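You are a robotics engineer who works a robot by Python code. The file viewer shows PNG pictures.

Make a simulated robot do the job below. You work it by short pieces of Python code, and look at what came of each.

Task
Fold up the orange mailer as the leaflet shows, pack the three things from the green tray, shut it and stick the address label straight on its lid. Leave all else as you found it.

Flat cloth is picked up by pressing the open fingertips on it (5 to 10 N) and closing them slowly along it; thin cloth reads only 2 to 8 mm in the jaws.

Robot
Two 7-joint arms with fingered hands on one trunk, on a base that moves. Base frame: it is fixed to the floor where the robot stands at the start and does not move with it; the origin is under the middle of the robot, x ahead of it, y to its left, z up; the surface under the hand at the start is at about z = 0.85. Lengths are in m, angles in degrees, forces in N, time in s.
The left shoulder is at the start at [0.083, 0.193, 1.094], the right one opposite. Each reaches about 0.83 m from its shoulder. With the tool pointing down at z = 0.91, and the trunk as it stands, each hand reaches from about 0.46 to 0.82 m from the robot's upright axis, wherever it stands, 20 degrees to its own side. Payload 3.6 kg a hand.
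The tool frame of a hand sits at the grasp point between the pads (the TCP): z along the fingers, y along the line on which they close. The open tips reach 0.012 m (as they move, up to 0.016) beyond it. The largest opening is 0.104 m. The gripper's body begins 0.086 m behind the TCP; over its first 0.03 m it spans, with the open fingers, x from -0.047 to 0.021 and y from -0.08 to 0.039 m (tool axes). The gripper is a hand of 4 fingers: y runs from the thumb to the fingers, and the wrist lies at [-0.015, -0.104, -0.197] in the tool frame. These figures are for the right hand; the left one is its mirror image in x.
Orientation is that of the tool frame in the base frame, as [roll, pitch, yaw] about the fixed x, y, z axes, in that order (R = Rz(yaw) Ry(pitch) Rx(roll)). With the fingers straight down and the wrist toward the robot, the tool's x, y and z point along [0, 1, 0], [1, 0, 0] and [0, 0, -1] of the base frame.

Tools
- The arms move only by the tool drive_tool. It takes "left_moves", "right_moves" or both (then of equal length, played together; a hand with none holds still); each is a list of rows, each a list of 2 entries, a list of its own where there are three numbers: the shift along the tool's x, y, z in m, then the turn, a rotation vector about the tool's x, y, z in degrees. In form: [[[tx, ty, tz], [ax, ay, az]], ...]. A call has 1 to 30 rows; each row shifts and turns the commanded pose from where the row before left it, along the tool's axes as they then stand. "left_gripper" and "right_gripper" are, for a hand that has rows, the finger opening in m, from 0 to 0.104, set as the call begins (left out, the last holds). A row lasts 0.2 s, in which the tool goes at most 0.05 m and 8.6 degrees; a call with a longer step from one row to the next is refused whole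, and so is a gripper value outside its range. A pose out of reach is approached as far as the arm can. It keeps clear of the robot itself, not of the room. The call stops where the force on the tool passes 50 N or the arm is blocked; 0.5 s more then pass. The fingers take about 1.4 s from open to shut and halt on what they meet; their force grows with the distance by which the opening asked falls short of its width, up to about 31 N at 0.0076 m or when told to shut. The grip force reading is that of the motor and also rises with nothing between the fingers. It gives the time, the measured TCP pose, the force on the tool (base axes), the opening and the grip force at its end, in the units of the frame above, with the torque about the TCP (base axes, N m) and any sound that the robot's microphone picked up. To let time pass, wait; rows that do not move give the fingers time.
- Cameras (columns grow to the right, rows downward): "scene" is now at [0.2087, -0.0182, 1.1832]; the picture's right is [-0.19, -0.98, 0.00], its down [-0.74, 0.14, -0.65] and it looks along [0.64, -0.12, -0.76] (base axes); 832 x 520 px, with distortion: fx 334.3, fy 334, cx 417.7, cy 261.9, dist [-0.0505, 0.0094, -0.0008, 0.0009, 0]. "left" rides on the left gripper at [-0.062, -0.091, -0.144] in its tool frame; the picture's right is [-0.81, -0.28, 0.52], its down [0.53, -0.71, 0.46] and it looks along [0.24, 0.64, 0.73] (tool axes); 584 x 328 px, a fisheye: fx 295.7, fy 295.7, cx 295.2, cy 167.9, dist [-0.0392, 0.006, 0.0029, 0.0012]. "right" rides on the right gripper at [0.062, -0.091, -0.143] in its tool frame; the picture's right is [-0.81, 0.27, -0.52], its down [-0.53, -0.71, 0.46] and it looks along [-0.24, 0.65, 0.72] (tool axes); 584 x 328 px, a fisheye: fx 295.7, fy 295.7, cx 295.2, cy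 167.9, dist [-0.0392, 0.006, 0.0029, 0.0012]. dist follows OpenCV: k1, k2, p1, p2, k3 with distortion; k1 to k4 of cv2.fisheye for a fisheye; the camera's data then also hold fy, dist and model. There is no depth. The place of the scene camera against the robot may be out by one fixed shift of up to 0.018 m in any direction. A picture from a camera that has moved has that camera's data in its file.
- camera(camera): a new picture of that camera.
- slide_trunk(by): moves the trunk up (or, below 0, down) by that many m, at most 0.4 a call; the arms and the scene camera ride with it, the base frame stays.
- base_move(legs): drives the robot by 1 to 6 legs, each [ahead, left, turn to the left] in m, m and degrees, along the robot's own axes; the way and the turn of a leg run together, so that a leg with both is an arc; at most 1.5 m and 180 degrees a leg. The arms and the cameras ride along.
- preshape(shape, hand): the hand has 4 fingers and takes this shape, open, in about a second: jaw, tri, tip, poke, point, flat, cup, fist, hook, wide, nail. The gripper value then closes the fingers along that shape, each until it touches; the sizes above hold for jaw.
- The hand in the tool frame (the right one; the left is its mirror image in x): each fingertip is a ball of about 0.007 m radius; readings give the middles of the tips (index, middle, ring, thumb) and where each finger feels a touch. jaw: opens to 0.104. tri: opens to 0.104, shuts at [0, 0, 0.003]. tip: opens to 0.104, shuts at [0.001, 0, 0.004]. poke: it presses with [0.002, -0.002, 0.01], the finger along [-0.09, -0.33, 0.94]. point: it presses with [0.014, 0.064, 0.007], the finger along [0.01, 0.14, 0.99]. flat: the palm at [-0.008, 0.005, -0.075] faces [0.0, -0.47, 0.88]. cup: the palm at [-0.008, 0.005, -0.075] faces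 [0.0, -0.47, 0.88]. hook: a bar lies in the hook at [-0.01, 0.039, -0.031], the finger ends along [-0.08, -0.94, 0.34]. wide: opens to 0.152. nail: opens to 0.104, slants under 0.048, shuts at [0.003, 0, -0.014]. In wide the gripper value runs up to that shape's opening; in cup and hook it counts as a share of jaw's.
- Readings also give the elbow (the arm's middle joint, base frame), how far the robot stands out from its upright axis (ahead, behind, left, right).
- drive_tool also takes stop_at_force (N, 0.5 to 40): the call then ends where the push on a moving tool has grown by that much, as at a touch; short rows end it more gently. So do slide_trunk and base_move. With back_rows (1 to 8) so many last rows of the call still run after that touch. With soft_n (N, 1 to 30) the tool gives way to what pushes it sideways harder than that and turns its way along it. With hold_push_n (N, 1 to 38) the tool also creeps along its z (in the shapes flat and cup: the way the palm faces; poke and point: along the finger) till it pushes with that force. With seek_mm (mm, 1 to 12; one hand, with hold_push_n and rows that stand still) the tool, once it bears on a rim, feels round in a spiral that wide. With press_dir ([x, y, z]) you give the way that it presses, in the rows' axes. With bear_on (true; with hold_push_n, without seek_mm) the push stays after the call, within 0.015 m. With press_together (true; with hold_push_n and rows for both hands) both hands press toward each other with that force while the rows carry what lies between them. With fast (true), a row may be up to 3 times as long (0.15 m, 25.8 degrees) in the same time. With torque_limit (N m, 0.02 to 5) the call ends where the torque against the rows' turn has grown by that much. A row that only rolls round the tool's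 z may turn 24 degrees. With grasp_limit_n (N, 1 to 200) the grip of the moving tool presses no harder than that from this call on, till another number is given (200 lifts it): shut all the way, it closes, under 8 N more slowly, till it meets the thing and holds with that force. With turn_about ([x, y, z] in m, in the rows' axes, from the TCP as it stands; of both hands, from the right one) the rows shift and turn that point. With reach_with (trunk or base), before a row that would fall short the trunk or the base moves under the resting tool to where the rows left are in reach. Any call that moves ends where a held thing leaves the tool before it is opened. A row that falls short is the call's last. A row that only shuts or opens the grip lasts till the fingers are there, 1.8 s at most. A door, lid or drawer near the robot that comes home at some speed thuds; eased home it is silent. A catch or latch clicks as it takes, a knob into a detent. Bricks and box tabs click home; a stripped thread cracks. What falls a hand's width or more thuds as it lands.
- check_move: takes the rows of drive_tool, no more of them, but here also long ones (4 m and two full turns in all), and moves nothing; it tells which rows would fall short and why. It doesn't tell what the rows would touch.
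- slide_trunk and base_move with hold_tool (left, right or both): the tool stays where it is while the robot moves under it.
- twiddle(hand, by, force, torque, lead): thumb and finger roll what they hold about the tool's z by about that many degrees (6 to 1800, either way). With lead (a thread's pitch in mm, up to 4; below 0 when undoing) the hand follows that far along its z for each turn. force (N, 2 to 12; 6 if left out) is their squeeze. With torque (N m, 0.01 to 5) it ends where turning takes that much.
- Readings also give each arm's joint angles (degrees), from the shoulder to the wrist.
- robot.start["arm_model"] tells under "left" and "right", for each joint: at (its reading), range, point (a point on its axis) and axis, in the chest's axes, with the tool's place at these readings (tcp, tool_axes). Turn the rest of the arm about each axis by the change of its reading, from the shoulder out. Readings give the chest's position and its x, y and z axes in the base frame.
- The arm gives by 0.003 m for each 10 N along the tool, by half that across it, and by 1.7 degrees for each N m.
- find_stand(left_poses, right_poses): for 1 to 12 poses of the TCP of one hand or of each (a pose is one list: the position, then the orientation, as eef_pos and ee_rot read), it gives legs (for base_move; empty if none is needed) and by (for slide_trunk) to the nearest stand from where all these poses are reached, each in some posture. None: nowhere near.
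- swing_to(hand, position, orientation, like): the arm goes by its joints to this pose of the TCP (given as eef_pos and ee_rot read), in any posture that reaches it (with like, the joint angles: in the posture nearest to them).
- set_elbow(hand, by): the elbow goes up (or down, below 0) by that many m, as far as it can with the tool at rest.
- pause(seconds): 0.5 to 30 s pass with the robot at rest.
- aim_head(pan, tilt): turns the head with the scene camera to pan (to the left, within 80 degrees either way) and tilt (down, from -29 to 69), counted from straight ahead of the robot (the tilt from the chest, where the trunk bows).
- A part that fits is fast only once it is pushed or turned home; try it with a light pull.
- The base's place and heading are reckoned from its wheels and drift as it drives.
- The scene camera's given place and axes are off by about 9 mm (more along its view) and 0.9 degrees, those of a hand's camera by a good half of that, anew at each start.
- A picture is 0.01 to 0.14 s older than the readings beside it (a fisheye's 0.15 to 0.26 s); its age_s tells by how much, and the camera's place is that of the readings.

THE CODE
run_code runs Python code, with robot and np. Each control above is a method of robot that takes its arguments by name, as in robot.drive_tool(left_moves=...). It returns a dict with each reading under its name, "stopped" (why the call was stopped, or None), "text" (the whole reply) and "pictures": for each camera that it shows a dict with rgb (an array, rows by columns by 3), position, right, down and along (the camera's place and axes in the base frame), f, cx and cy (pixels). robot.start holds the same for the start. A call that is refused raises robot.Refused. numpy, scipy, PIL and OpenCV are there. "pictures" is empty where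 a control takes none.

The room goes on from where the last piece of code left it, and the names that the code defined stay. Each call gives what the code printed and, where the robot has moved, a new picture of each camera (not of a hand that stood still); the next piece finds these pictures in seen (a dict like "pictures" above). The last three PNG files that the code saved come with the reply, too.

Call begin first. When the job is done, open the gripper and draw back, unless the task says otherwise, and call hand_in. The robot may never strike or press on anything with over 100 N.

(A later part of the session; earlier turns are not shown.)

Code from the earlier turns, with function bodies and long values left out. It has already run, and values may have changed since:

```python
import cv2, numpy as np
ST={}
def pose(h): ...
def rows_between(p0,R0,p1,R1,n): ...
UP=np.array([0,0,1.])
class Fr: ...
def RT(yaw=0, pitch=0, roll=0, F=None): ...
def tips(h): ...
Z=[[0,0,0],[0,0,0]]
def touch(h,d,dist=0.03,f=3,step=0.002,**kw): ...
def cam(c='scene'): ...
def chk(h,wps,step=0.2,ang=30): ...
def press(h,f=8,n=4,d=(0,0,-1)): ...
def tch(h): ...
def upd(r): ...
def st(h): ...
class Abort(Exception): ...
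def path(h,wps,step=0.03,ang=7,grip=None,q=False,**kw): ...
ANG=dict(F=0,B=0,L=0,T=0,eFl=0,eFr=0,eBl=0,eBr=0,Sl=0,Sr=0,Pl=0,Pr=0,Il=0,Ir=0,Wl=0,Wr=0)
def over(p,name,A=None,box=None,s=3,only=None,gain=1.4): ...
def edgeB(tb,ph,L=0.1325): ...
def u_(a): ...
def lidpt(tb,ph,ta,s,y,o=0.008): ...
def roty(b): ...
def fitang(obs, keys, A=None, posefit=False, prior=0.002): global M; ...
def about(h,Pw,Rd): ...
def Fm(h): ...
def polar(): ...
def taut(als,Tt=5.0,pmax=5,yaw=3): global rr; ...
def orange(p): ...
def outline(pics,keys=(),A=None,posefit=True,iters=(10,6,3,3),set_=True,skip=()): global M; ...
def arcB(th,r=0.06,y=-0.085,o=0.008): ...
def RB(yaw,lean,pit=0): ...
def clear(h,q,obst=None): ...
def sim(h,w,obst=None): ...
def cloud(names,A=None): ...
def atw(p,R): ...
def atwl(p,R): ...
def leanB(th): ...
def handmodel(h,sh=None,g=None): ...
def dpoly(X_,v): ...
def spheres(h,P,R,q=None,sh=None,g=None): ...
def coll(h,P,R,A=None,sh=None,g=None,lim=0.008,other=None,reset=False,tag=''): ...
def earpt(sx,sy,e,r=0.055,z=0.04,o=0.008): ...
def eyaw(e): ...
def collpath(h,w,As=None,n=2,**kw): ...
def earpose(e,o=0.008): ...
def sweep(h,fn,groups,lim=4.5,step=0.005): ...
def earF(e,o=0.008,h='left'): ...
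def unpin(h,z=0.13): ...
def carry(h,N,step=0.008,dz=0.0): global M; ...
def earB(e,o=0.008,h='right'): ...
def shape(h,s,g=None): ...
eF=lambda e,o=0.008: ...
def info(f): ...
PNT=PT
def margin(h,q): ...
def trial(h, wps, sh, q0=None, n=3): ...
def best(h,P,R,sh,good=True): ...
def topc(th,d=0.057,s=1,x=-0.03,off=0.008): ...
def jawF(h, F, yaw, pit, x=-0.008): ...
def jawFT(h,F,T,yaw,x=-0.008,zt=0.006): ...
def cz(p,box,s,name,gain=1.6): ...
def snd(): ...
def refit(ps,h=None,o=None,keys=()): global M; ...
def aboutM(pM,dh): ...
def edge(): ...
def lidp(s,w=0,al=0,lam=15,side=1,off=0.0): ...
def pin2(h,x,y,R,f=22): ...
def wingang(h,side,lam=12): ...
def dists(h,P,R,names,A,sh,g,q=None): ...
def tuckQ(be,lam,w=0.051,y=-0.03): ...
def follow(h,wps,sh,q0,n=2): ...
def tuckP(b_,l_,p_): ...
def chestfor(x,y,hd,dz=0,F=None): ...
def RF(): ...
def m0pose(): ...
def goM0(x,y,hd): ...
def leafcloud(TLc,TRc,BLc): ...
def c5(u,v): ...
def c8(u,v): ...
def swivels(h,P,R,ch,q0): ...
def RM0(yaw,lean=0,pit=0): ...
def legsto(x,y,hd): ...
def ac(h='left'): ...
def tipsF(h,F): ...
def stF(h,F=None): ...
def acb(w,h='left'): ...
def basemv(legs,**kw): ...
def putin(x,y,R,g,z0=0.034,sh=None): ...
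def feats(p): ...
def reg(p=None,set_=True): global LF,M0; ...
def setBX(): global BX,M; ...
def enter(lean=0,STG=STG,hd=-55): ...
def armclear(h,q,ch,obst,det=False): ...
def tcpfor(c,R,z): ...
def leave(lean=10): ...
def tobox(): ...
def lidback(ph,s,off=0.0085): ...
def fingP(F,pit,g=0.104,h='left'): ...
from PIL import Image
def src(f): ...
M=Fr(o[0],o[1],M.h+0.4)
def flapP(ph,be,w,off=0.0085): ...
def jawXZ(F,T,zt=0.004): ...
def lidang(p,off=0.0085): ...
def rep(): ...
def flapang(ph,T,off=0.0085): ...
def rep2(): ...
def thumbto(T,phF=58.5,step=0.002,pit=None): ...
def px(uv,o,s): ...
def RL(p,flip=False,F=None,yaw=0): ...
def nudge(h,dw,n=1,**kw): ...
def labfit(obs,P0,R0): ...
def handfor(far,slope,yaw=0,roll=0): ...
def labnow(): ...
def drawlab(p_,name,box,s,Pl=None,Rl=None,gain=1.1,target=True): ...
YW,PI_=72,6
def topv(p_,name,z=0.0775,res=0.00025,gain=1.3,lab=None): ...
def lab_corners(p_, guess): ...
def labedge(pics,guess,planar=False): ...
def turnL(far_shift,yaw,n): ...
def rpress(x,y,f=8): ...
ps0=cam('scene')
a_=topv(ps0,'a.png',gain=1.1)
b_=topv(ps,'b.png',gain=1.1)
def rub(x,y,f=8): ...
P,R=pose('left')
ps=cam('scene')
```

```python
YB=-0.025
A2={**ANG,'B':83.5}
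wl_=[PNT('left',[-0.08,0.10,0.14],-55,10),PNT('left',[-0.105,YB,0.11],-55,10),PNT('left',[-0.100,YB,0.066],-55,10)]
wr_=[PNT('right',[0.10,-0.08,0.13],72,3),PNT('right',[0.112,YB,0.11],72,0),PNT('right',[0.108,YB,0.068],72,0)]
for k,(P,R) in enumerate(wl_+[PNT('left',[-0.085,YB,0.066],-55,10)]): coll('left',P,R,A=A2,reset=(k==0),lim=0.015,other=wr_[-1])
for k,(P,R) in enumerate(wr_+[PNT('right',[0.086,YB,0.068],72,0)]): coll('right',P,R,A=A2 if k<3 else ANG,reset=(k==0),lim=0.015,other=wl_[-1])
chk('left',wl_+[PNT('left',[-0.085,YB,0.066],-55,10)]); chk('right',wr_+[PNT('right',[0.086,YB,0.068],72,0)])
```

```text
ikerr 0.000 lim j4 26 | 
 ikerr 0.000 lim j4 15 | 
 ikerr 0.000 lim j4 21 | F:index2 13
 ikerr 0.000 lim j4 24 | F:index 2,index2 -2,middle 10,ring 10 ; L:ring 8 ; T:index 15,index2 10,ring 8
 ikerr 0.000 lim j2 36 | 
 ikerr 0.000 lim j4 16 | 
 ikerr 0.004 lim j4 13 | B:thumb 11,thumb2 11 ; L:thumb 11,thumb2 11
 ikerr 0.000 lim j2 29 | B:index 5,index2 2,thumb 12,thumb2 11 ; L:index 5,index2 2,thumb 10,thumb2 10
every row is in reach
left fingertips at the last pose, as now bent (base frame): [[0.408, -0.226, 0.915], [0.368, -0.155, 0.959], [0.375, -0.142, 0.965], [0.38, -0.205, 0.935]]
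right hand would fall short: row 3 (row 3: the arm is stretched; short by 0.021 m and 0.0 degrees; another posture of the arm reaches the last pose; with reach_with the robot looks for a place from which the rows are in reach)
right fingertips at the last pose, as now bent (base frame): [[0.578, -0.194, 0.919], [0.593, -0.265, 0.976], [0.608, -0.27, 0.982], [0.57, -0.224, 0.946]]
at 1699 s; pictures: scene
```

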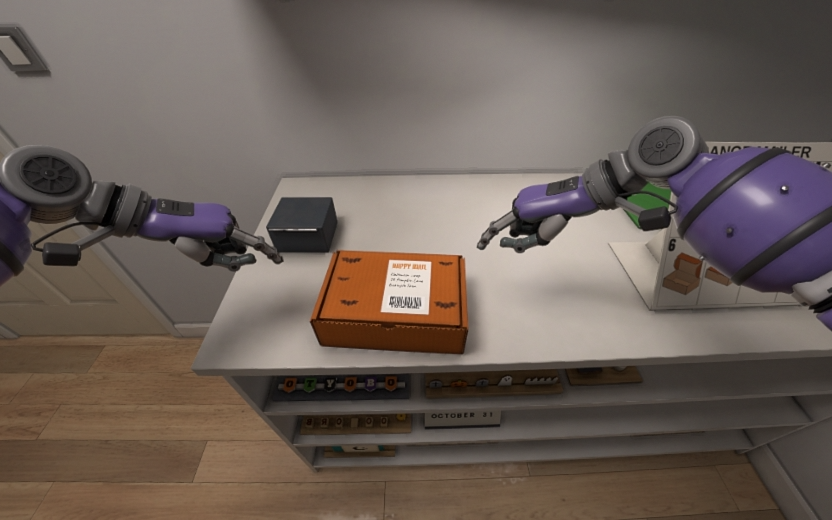

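```python
YB=-0.045
wl_=[PNT('left',[-0.08,0.10,0.14],-55,10),PNT('left',[-0.105,YB,0.11],-55,10),PNT('left',[-0.098,YB,0.066],-55,10)]
wr_=[PNT('right',[0.09,-0.09,0.13],55,3),PNT('right',[0.108,YB,0.11],50,0),PNT('right',[0.106,YB,0.068],50,0)]
for k,(P,R) in enumerate(wl_+[PNT('left',[-0.085,YB,0.066],-55,10)]): coll('left',P,R,A=A2,reset=(k==0),lim=0.015,other=wr_[-1])
for k,(P,R) in enumerate(wr_+[PNT('right',[0.086,YB,0.068],50,0)]): coll('right',P,R,A=A2 if k<3 else ANG,reset=(k==0),lim=0.015,other=wl_[-1])
chk('left',wl_+[PNT('left',[-0.085,YB,0.066],-55,10)]); chk('right',wr_+[PNT('right',[0.086,YB,0.068],50,0)])
```

```text
ikerr 0.000 lim j4 26 | 
 ikerr 0.000 lim j4 15 | 
 ikerr 0.000 lim j4 21 | F:index 14,index2 11,ring 14
 ikerr 0.000 lim j4 23 | F:index 2,index2 -2,middle 10,ring 10 ; L:ring 8 ; T:index 15,index2 10,ring 8
 ikerr 0.000 lim j7 15 | 
 ikerr 0.000 lim j7 5 | 
 ikerr 0.000 lim j7 8 | B:index 15,index2 14,thumb2 11 ; L:index 15,index2 14,thumb 8,thumb2 8
 ikerr 0.000 lim j7 3 | B:index 5,index2 2,thumb2 15,middle 14 ; L:index 5,index2 2,thumb 10,thumb2 10,middle 14
every row is in reach
left fingertips at the last pose, as now bent (base frame): [[0.412, -0.245, 0.914], [0.372, -0.175, 0.959], [0.379, -0.161, 0.964], [0.384, -0.224, 0.935]]
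every row is in reach
right fingertips at the last pose, as now bent (base frame): [[0.582, -0.214, 0.919], [0.569, -0.286, 0.976], [0.581, -0.296, 0.982], [0.562, -0.239, 0.946]]
at 1699 s; pictures: scene
```

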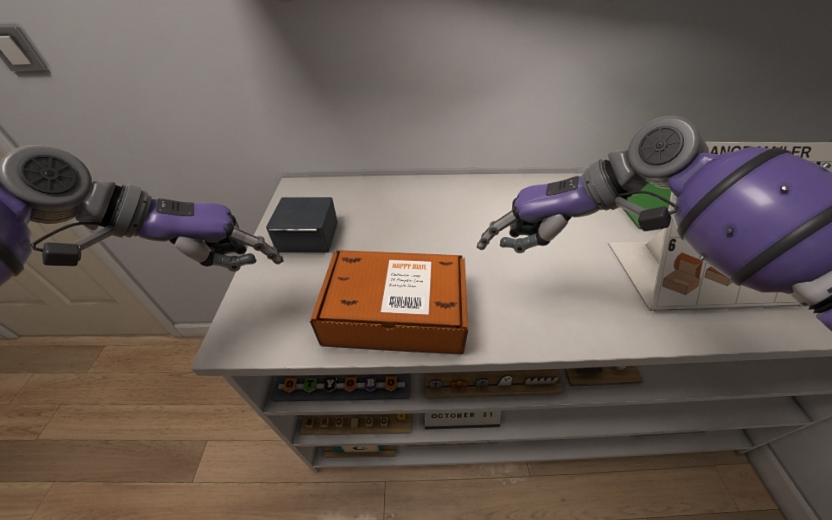

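```python
wr_=[PNT('right',[0.09,-0.09,0.13],62,3),PNT('right',[0.107,YB,0.11],60,0),PNT('right',[0.105,YB,0.068],60,0)]
chk('right',wr_+[PNT('right',[0.086,YB,0.068],60,0)])
path('left',wl_[:2],step=0.025,ang=5); path('left',wl_[2:],step=0.006,stop_at_force=4); st('left')
for k in range(8):
    nudge('left',M.v([0.005 if k==0 else 0.0015,0,0]),n=2)
    if tch('left')[0] is not None: break
st('left')
path('right',wr_[:2],step=0.02,ang=5); path('right',wr_[2:],step=0.005,stop_at_force=4); st('right')
print(ST['right_joint angles'])
pl0=cam('left'); pr0=cam('right')
```

```text
every row is in reach
right fingertips at the last pose, as now bent (base frame): [[0.582, -0.214, 0.919], [0.582, -0.287, 0.976], [0.595, -0.294, 0.982], [0.567, -0.242, 0.946]]
left tips [[-0.0995, -0.0429, 0.0702], [-0.1224, -0.0168, 0.0906]] touch [None, None, None, None] F [-0.2 -0.1 -0.6] w 0.0961 g 0.0 |  []
left tips [[-0.0845, -0.0432, 0.0681], [-0.1073, -0.0172, 0.0886]] touch [None, None, None, None] F [ 0.4 -0.3  0.2] w 0.0961 g 0.1 |  []
right tips [[0.1054, -0.0469, 0.0697], [0.0863, -0.0704, 0.0965]] touch [None, None, None, None] F [ 0.2 -0.5  0.1] w 0.0961 g 0.0 |  []
[82.8, 12.1, -66.8, 50.1, -97.7, 55.8, 142.4]
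at 1715 s; pictures: scene, right, left
```

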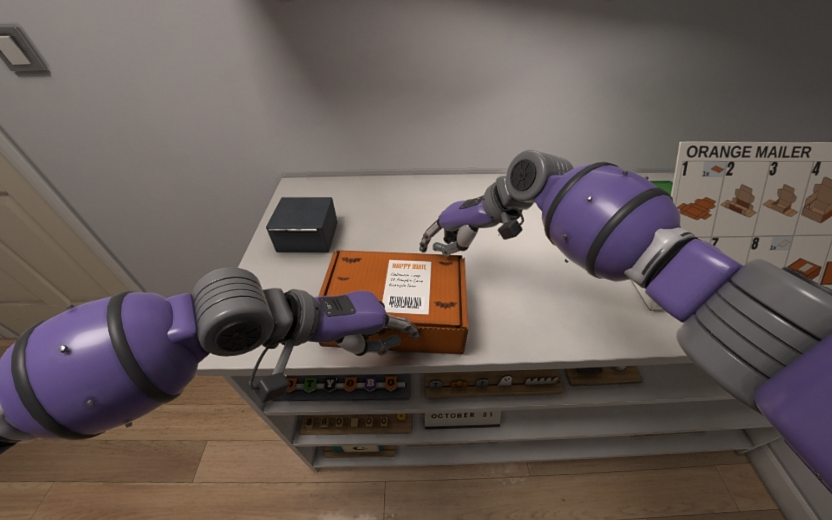

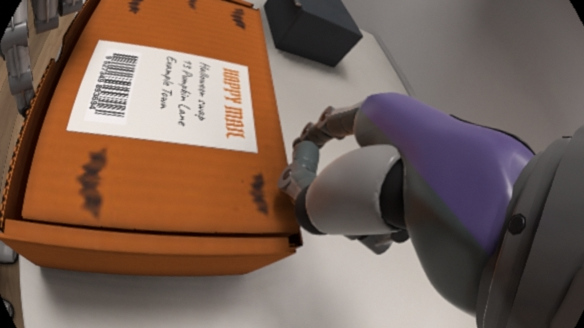

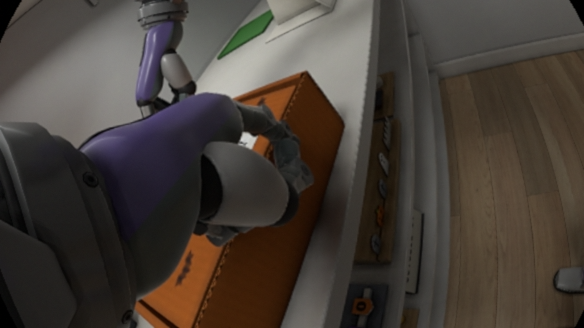

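```python
nudge('right',M.v([-0.009,0,-0.001]),n=4)
for k in range(9):
    nudge('right',M.v([-0.002,0,0]),n=2)
    tr=tips('right')[0]; tl=tips('left')[0]
    print(k,'R',tr.round(4),tch('right')[0],Fm('right').round(1),'L',tl.round(4),tch('left')[0],Fm('left').round(1),ST['stopped'])
    if Fm('right')[0]>6.5 or tr[0]-tl[0]<0.1675: break
pr=cam('right')
a_=np.vstack([pr0['rgb'][20:290,0:340],pr['rgb'][20:290,0:340]])
Image.fromarray(a_).resize((1020,1620),Image.LANCZOS).save('c.png')
```

```text
0 R [ 0.094  -0.0471  0.0698] None [-0.1 -0.8  0.6] L [-0.0833 -0.0432  0.0674] None [ 0.1  0.2 -0.3] None
1 R [ 0.0927 -0.046   0.0696] [0.0869, -0.0468, 0.0762] [ 1.5 -0.  -0.2] L [-0.0834 -0.0433  0.0674] None [ 0.1  0.1 -0.1] None
2 R [ 0.0935 -0.0447  0.0684] [0.0867, -0.0463, 0.0757] [2.1 0.4 0.8] L [-0.0838 -0.0434  0.0675] [-0.0767, -0.0469, 0.0632] [-1.2  0.6  0.2] None
3 R [ 0.0879 -0.0478  0.0679] [0.0824, -0.048, 0.0741] [2.3 0.1 0.1] L [-0.0841 -0.0434  0.0673] [-0.0761, -0.0473, 0.064] [-2.5 -0.1 -0.1] None
4 R [ 0.0879 -0.0457  0.0683] [0.0823, -0.0471, 0.0766] [ 2.  -1.1  1.1] L [-0.0835 -0.0427  0.0667] [-0.0766, -0.0466, 0.0645] [-2.6  0.1  0.4] None
5 R [ 0.0864 -0.0455  0.0696] [0.0801, -0.0475, 0.0763] [ 3.3 -0.1  0.6] L [-0.0841 -0.0428  0.0676] [-0.0759, -0.0476, 0.0637] [-3.2 -0.3 -1.3] None
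6 R [ 0.0832 -0.0465  0.0686] [0.0777, -0.047, 0.0758] [ 3.3  0.4 -0.1] L [-0.0842 -0.043   0.0679] [-0.0765, -0.0467, 0.0633] [-3.3  0.4  0.3] None
at 1723 s; pictures: scene, right, c.png
```

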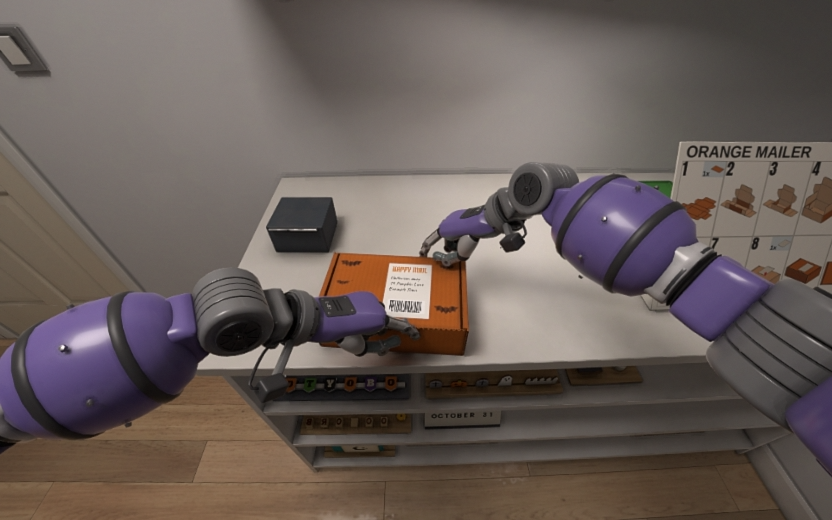

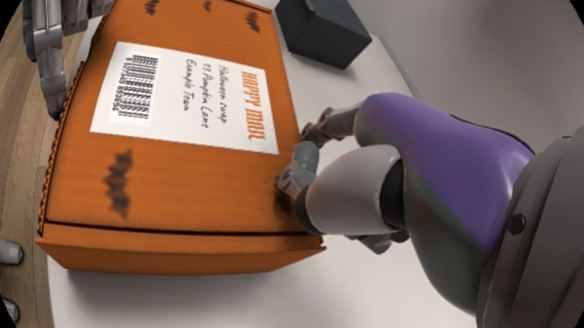

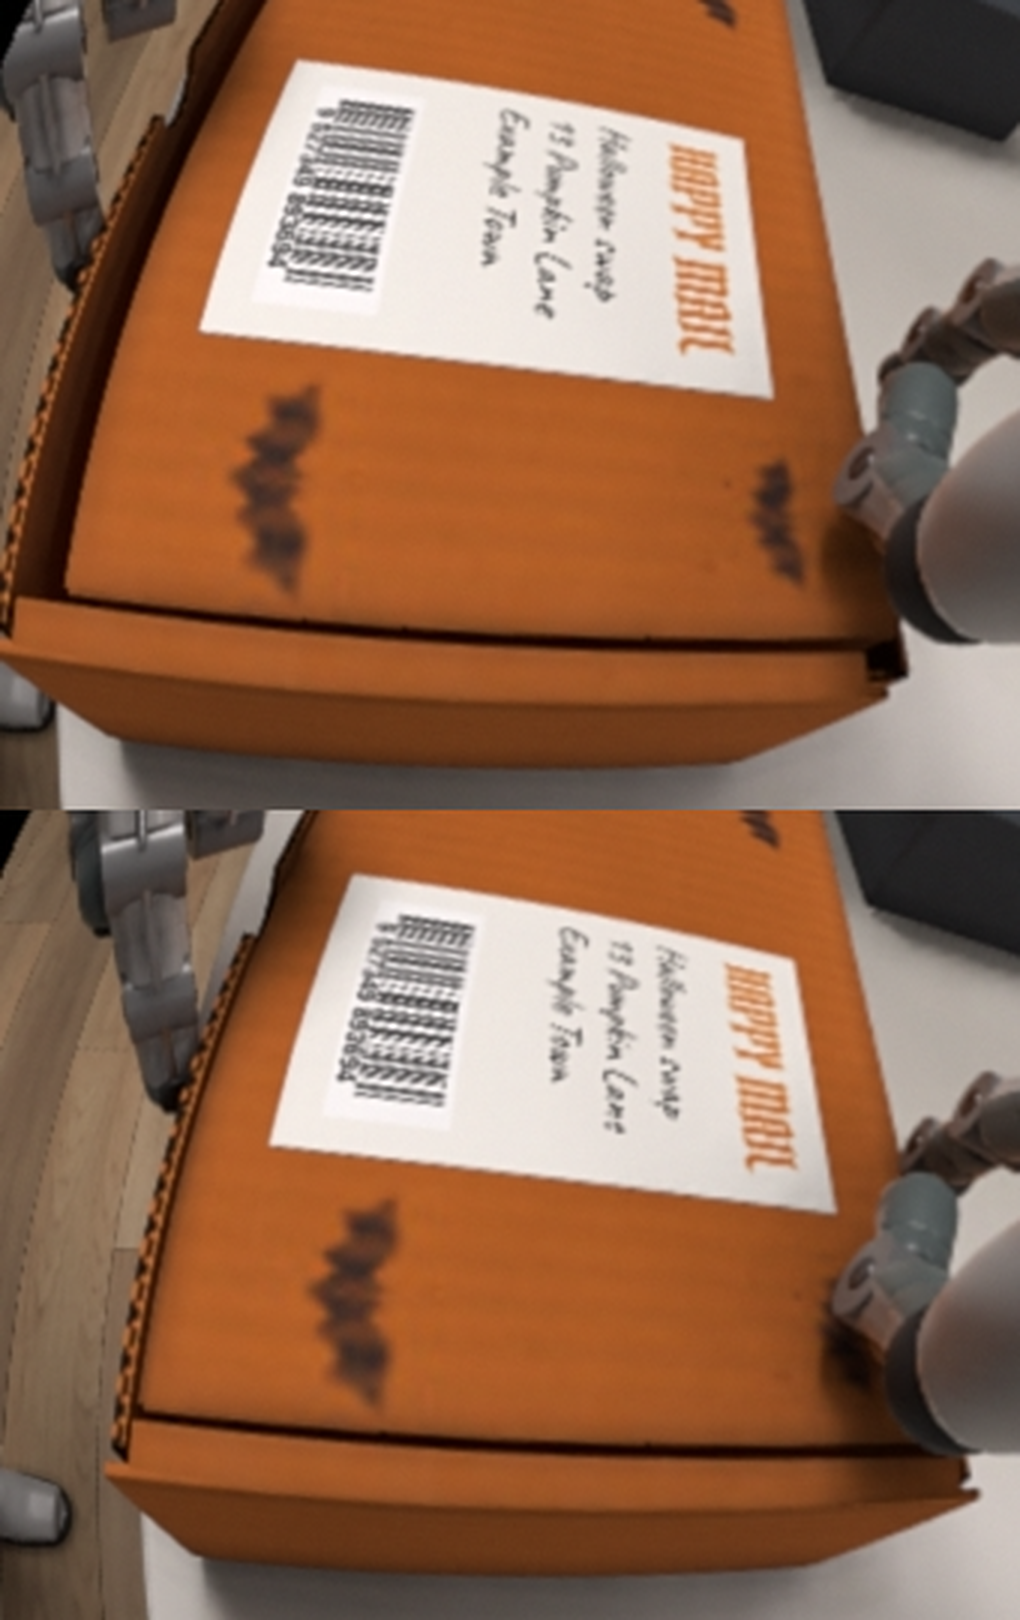

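```python
nudge('right',M.v([0.012,0,0]),n=4); nudge('left',M.v([-0.012,0,0]),n=4)
st('left'); st('right')
path('right',[PNT('right',[0.10,YB,0.11],60,0),PNT('right',[0.03,-0.15,0.16],70,6)],step=0.015,ang=5)
path('left',[PNT('left',[-0.10,YB,0.115],-55,10),PNT('left',[-0.08,0.10,0.15],-55,10),PNT('left',[-0.02,0.19,0.16],-60,8)],step=0.02,ang=5)
upd(robot.pause(seconds=3))
ps=cam('scene'); pl=cam('left'); pr=cam('right')
ANG.update({'F':90,'B':90,'L':91})
outline([ps,pl,pr],keys=('F','B','Sl','Sr'),posefit=True)
topv(ps,'a.png',gain=1.1,z=0.076)
cz(pr,(100,0,340,240),5,'c.png',1.2); cz(pl,(240,0,460,220),5,'b.png',1.6)
```

```text
left tips [[-0.0947, -0.0429, 0.0682], [-0.1191, -0.017, 0.0885]] touch [None, None, None, None] F [ 0.  -0.3  0. ] w 0.0 g 0.0 |  []
right tips [[0.0936, -0.0461, 0.0673], [0.0747, -0.0706, 0.0945]] touch [None, None, None, None] F [-0.4  0.7 -0.8] w 0.0 g 0.0 |  []
{'F': 89.7, 'B': 90.5, 'Sl': 87.3, 'Sr': 90.6} pose [ 4.2 -5.2  0. ] n [338, 283, 350] med 0.46
at 1736 s; pictures: scene, right, left, a.png, c.png, b.png
```

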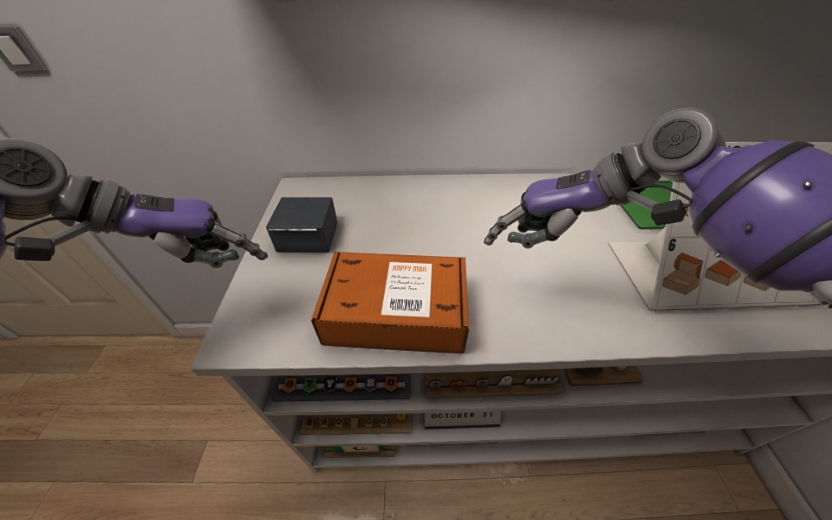

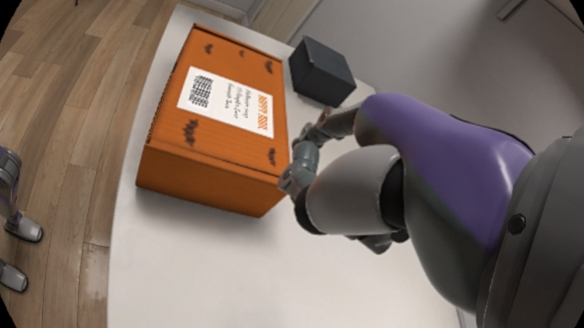

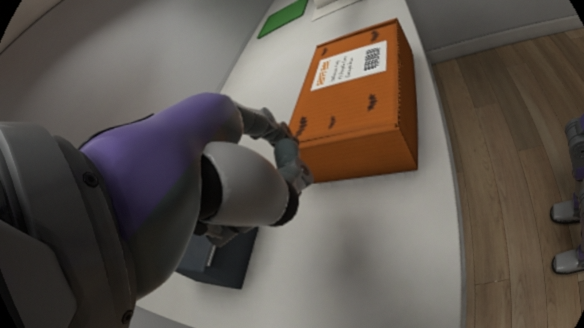

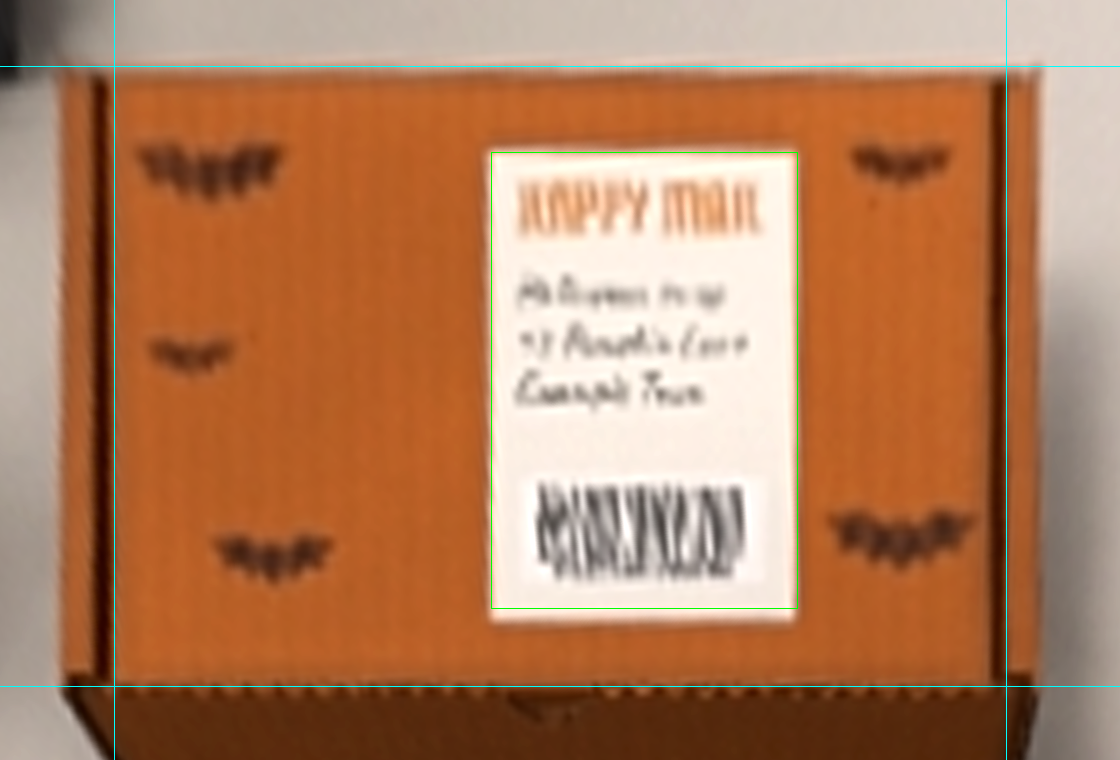

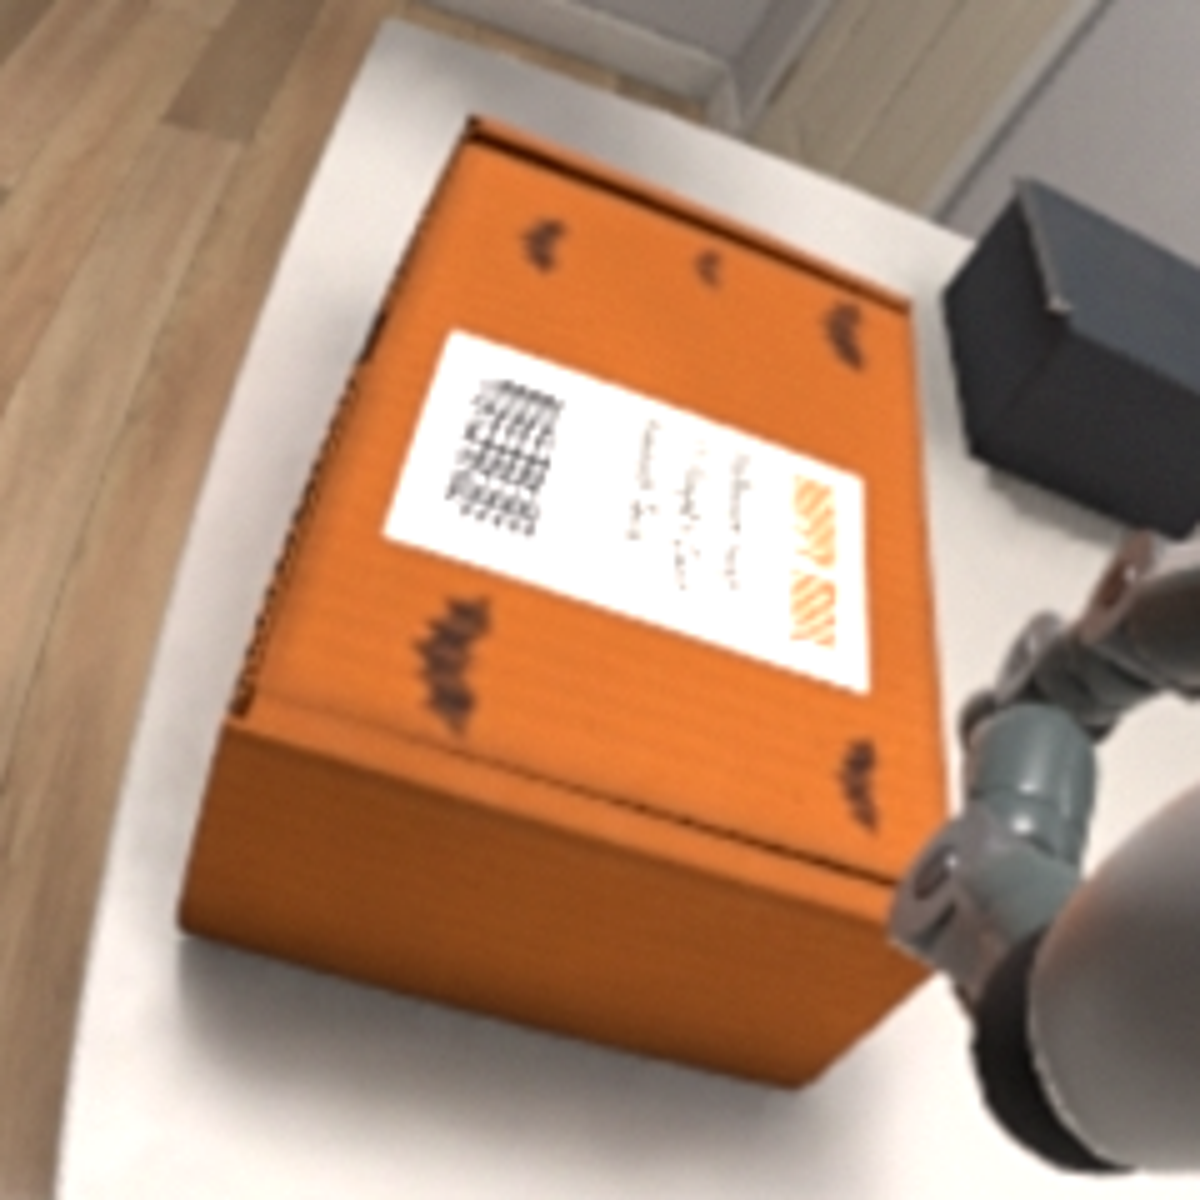

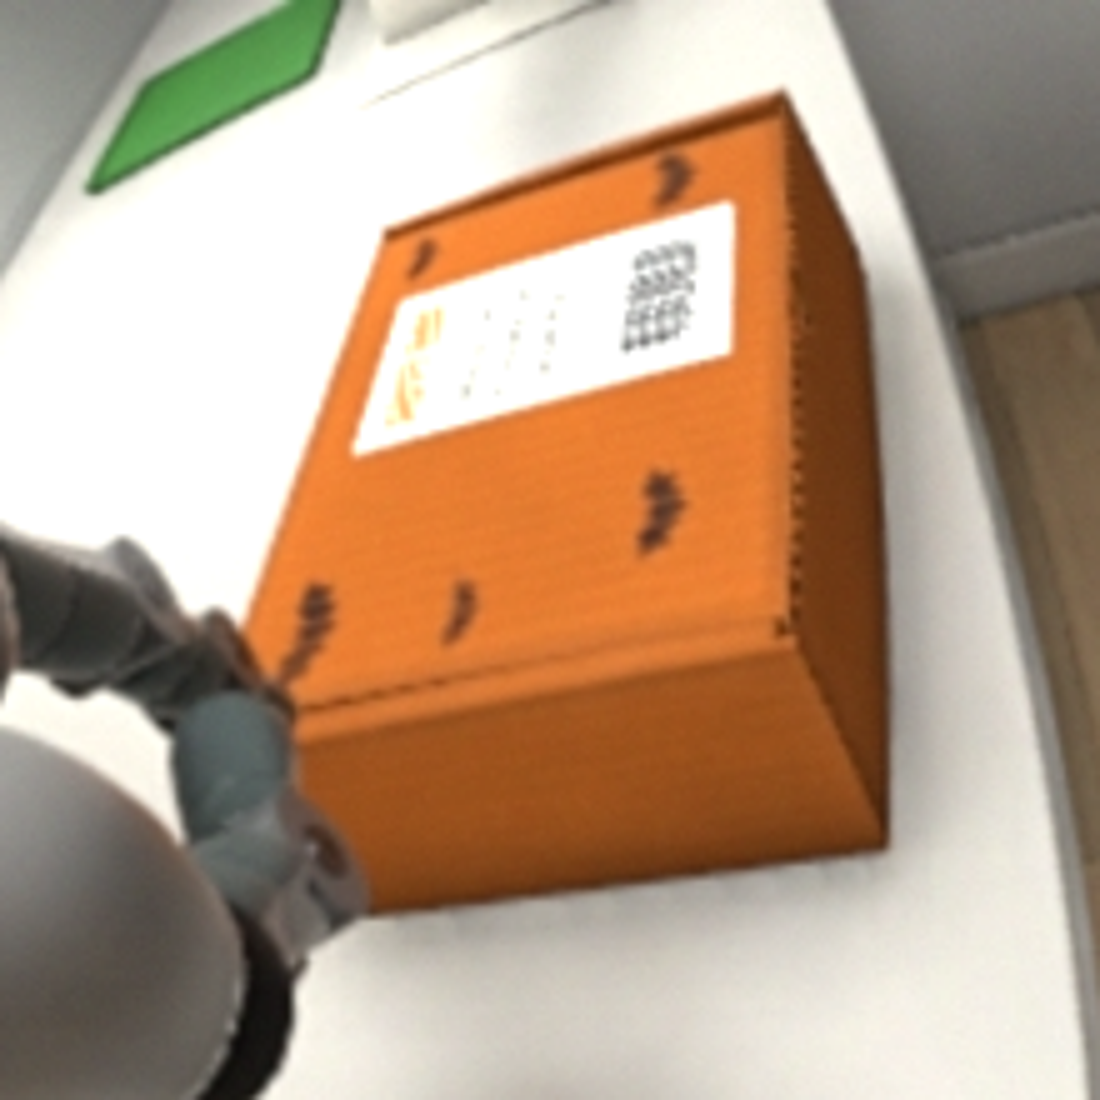

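```python
wl_=[(M.w([-0.10,0.30,0.22]),RT(-40,8))]
wr_=[PNT('right',[-0.06,-0.22,0.21],70,10),PNT('right',[-0.13,-0.26,0.23],65,12)]
chk('left',wl_); chk('right',wr_)
for k,(P,R) in enumerate(wr_): coll('right',P,R,reset=(k==0),lim=0.06)
path('left',wl_,step=0.025,ang=5); path('right',wr_,step=0.025,ang=5)
shape('left','jaw',0.104); shape('right','jaw',0.104)
ps0=cam('scene')
upd(robot.pause(seconds=25)); print(snd())
ps=cam('scene'); reg(ps,set_=False)
st('left'); st('right')
a_=topv(ps0,'a.png',gain=1.1,z=0.076); b_=topv(ps,'a.png',gain=1.1,z=0.076)
print('diff',np.abs(cv2.GaussianBlur(a_,(0,0),3).astype(int)-cv2.GaussianBlur(b_,(0,0),3).astype(int)).max())
Lc=labedge([ps],(M.w([-0.057,-0.021,0.075]),M.R),planar=True)
Image.fromarray(ps['rgb']).resize((1664,1040),Image.LANCZOS).save('s.png')
```

```text
every row is in reach
left fingertips at the last pose, as now bent (base frame): [[0.381, 0.042, 1.078], [0.324, 0.099, 1.125], [0.328, 0.114, 1.131], [0.348, 0.054, 1.1]]
every row is in reach
right fingertips at the last pose, as now bent (base frame): [[0.417, -0.473, 1.081], [0.422, -0.555, 1.122], [0.436, -0.563, 1.127], [0.405, -0.507, 1.101]]
 ikerr 0.000 lim j7 38 | 
 ikerr 0.000 lim j4 29 | 
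[]
matches 240 inl 163 med 0.57 shift at TL [0.0002 0.0001] dh -0.09
left tips [[-0.0586, 0.258, 0.2253], [-0.1446, 0.3373, 0.2103]] touch [None, None, None, None] F [-0.  0. -0.] w 0.1039 g 0.1 |  []
right tips [[-0.1219, -0.2665, 0.2263], [-0.1655, -0.3743, 0.2047]] touch [None, None, None, None] F [-0. -0. -0.] w 0.0972 g 0.1 |  []
diff 7
n 87 rms 0.76 {'BL': [-0.0585, 0.0176, 0.075], 'BR': [-0.0583, -0.0589, 0.0751], 'TL': [0.0555, 0.0179, 0.0754], 'TR': [0.0557, -0.0586, 0.0754]} [-0.02 -0.18  0.14]
at 1769 s; pictures: scene, right, left, a.png, s.png
```

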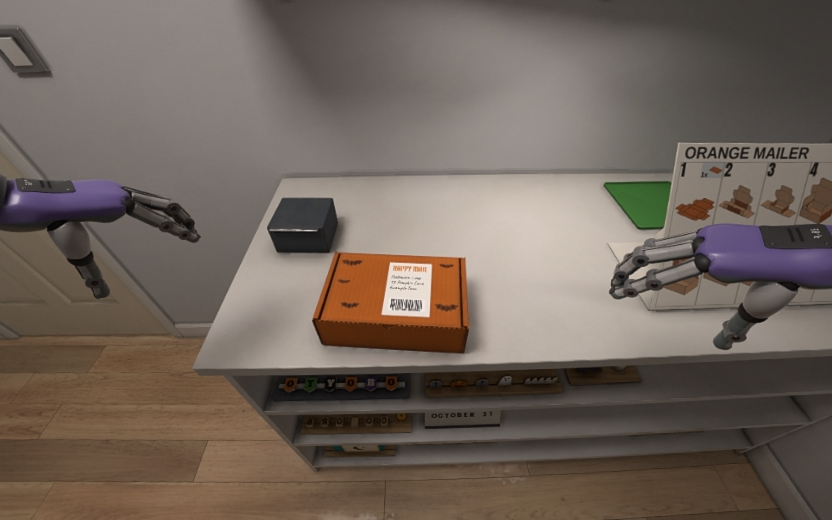

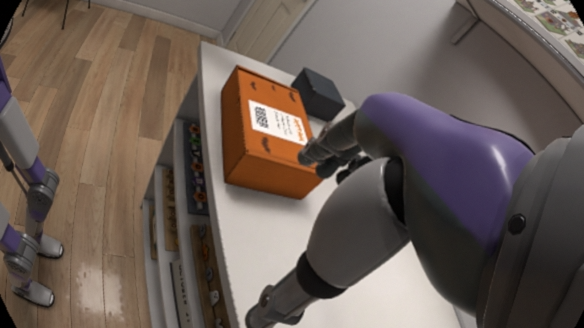

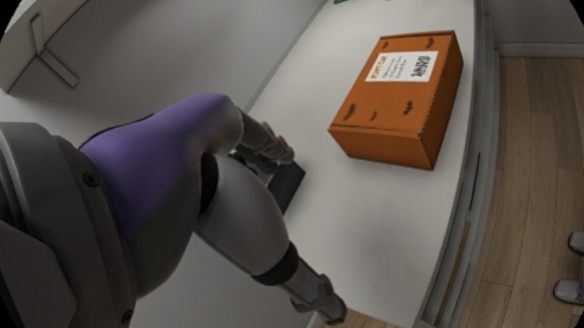

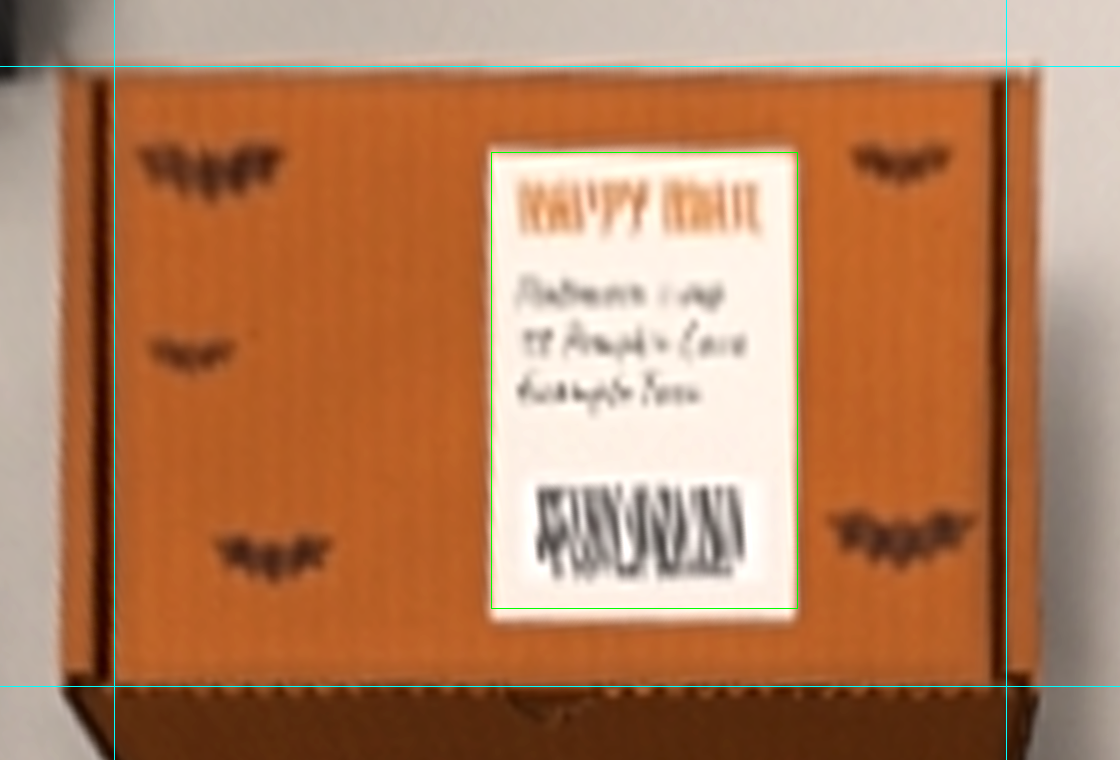

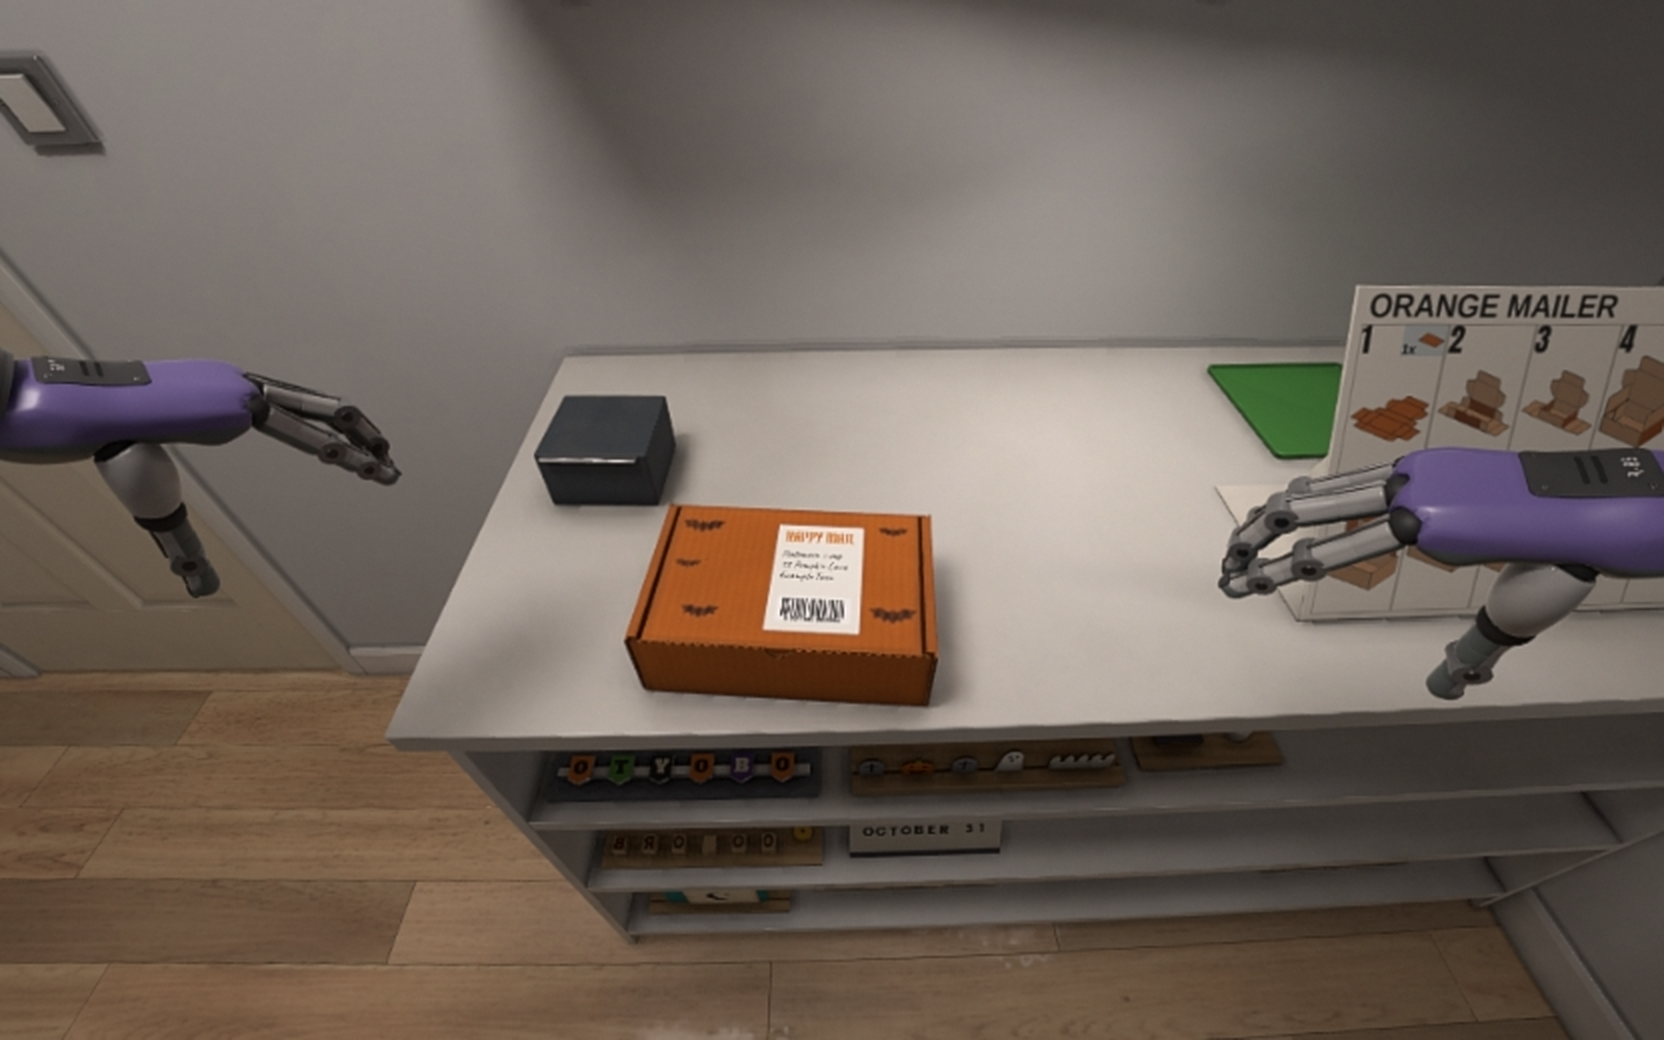

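Request:
hand_in()

```text
Handed in.
```

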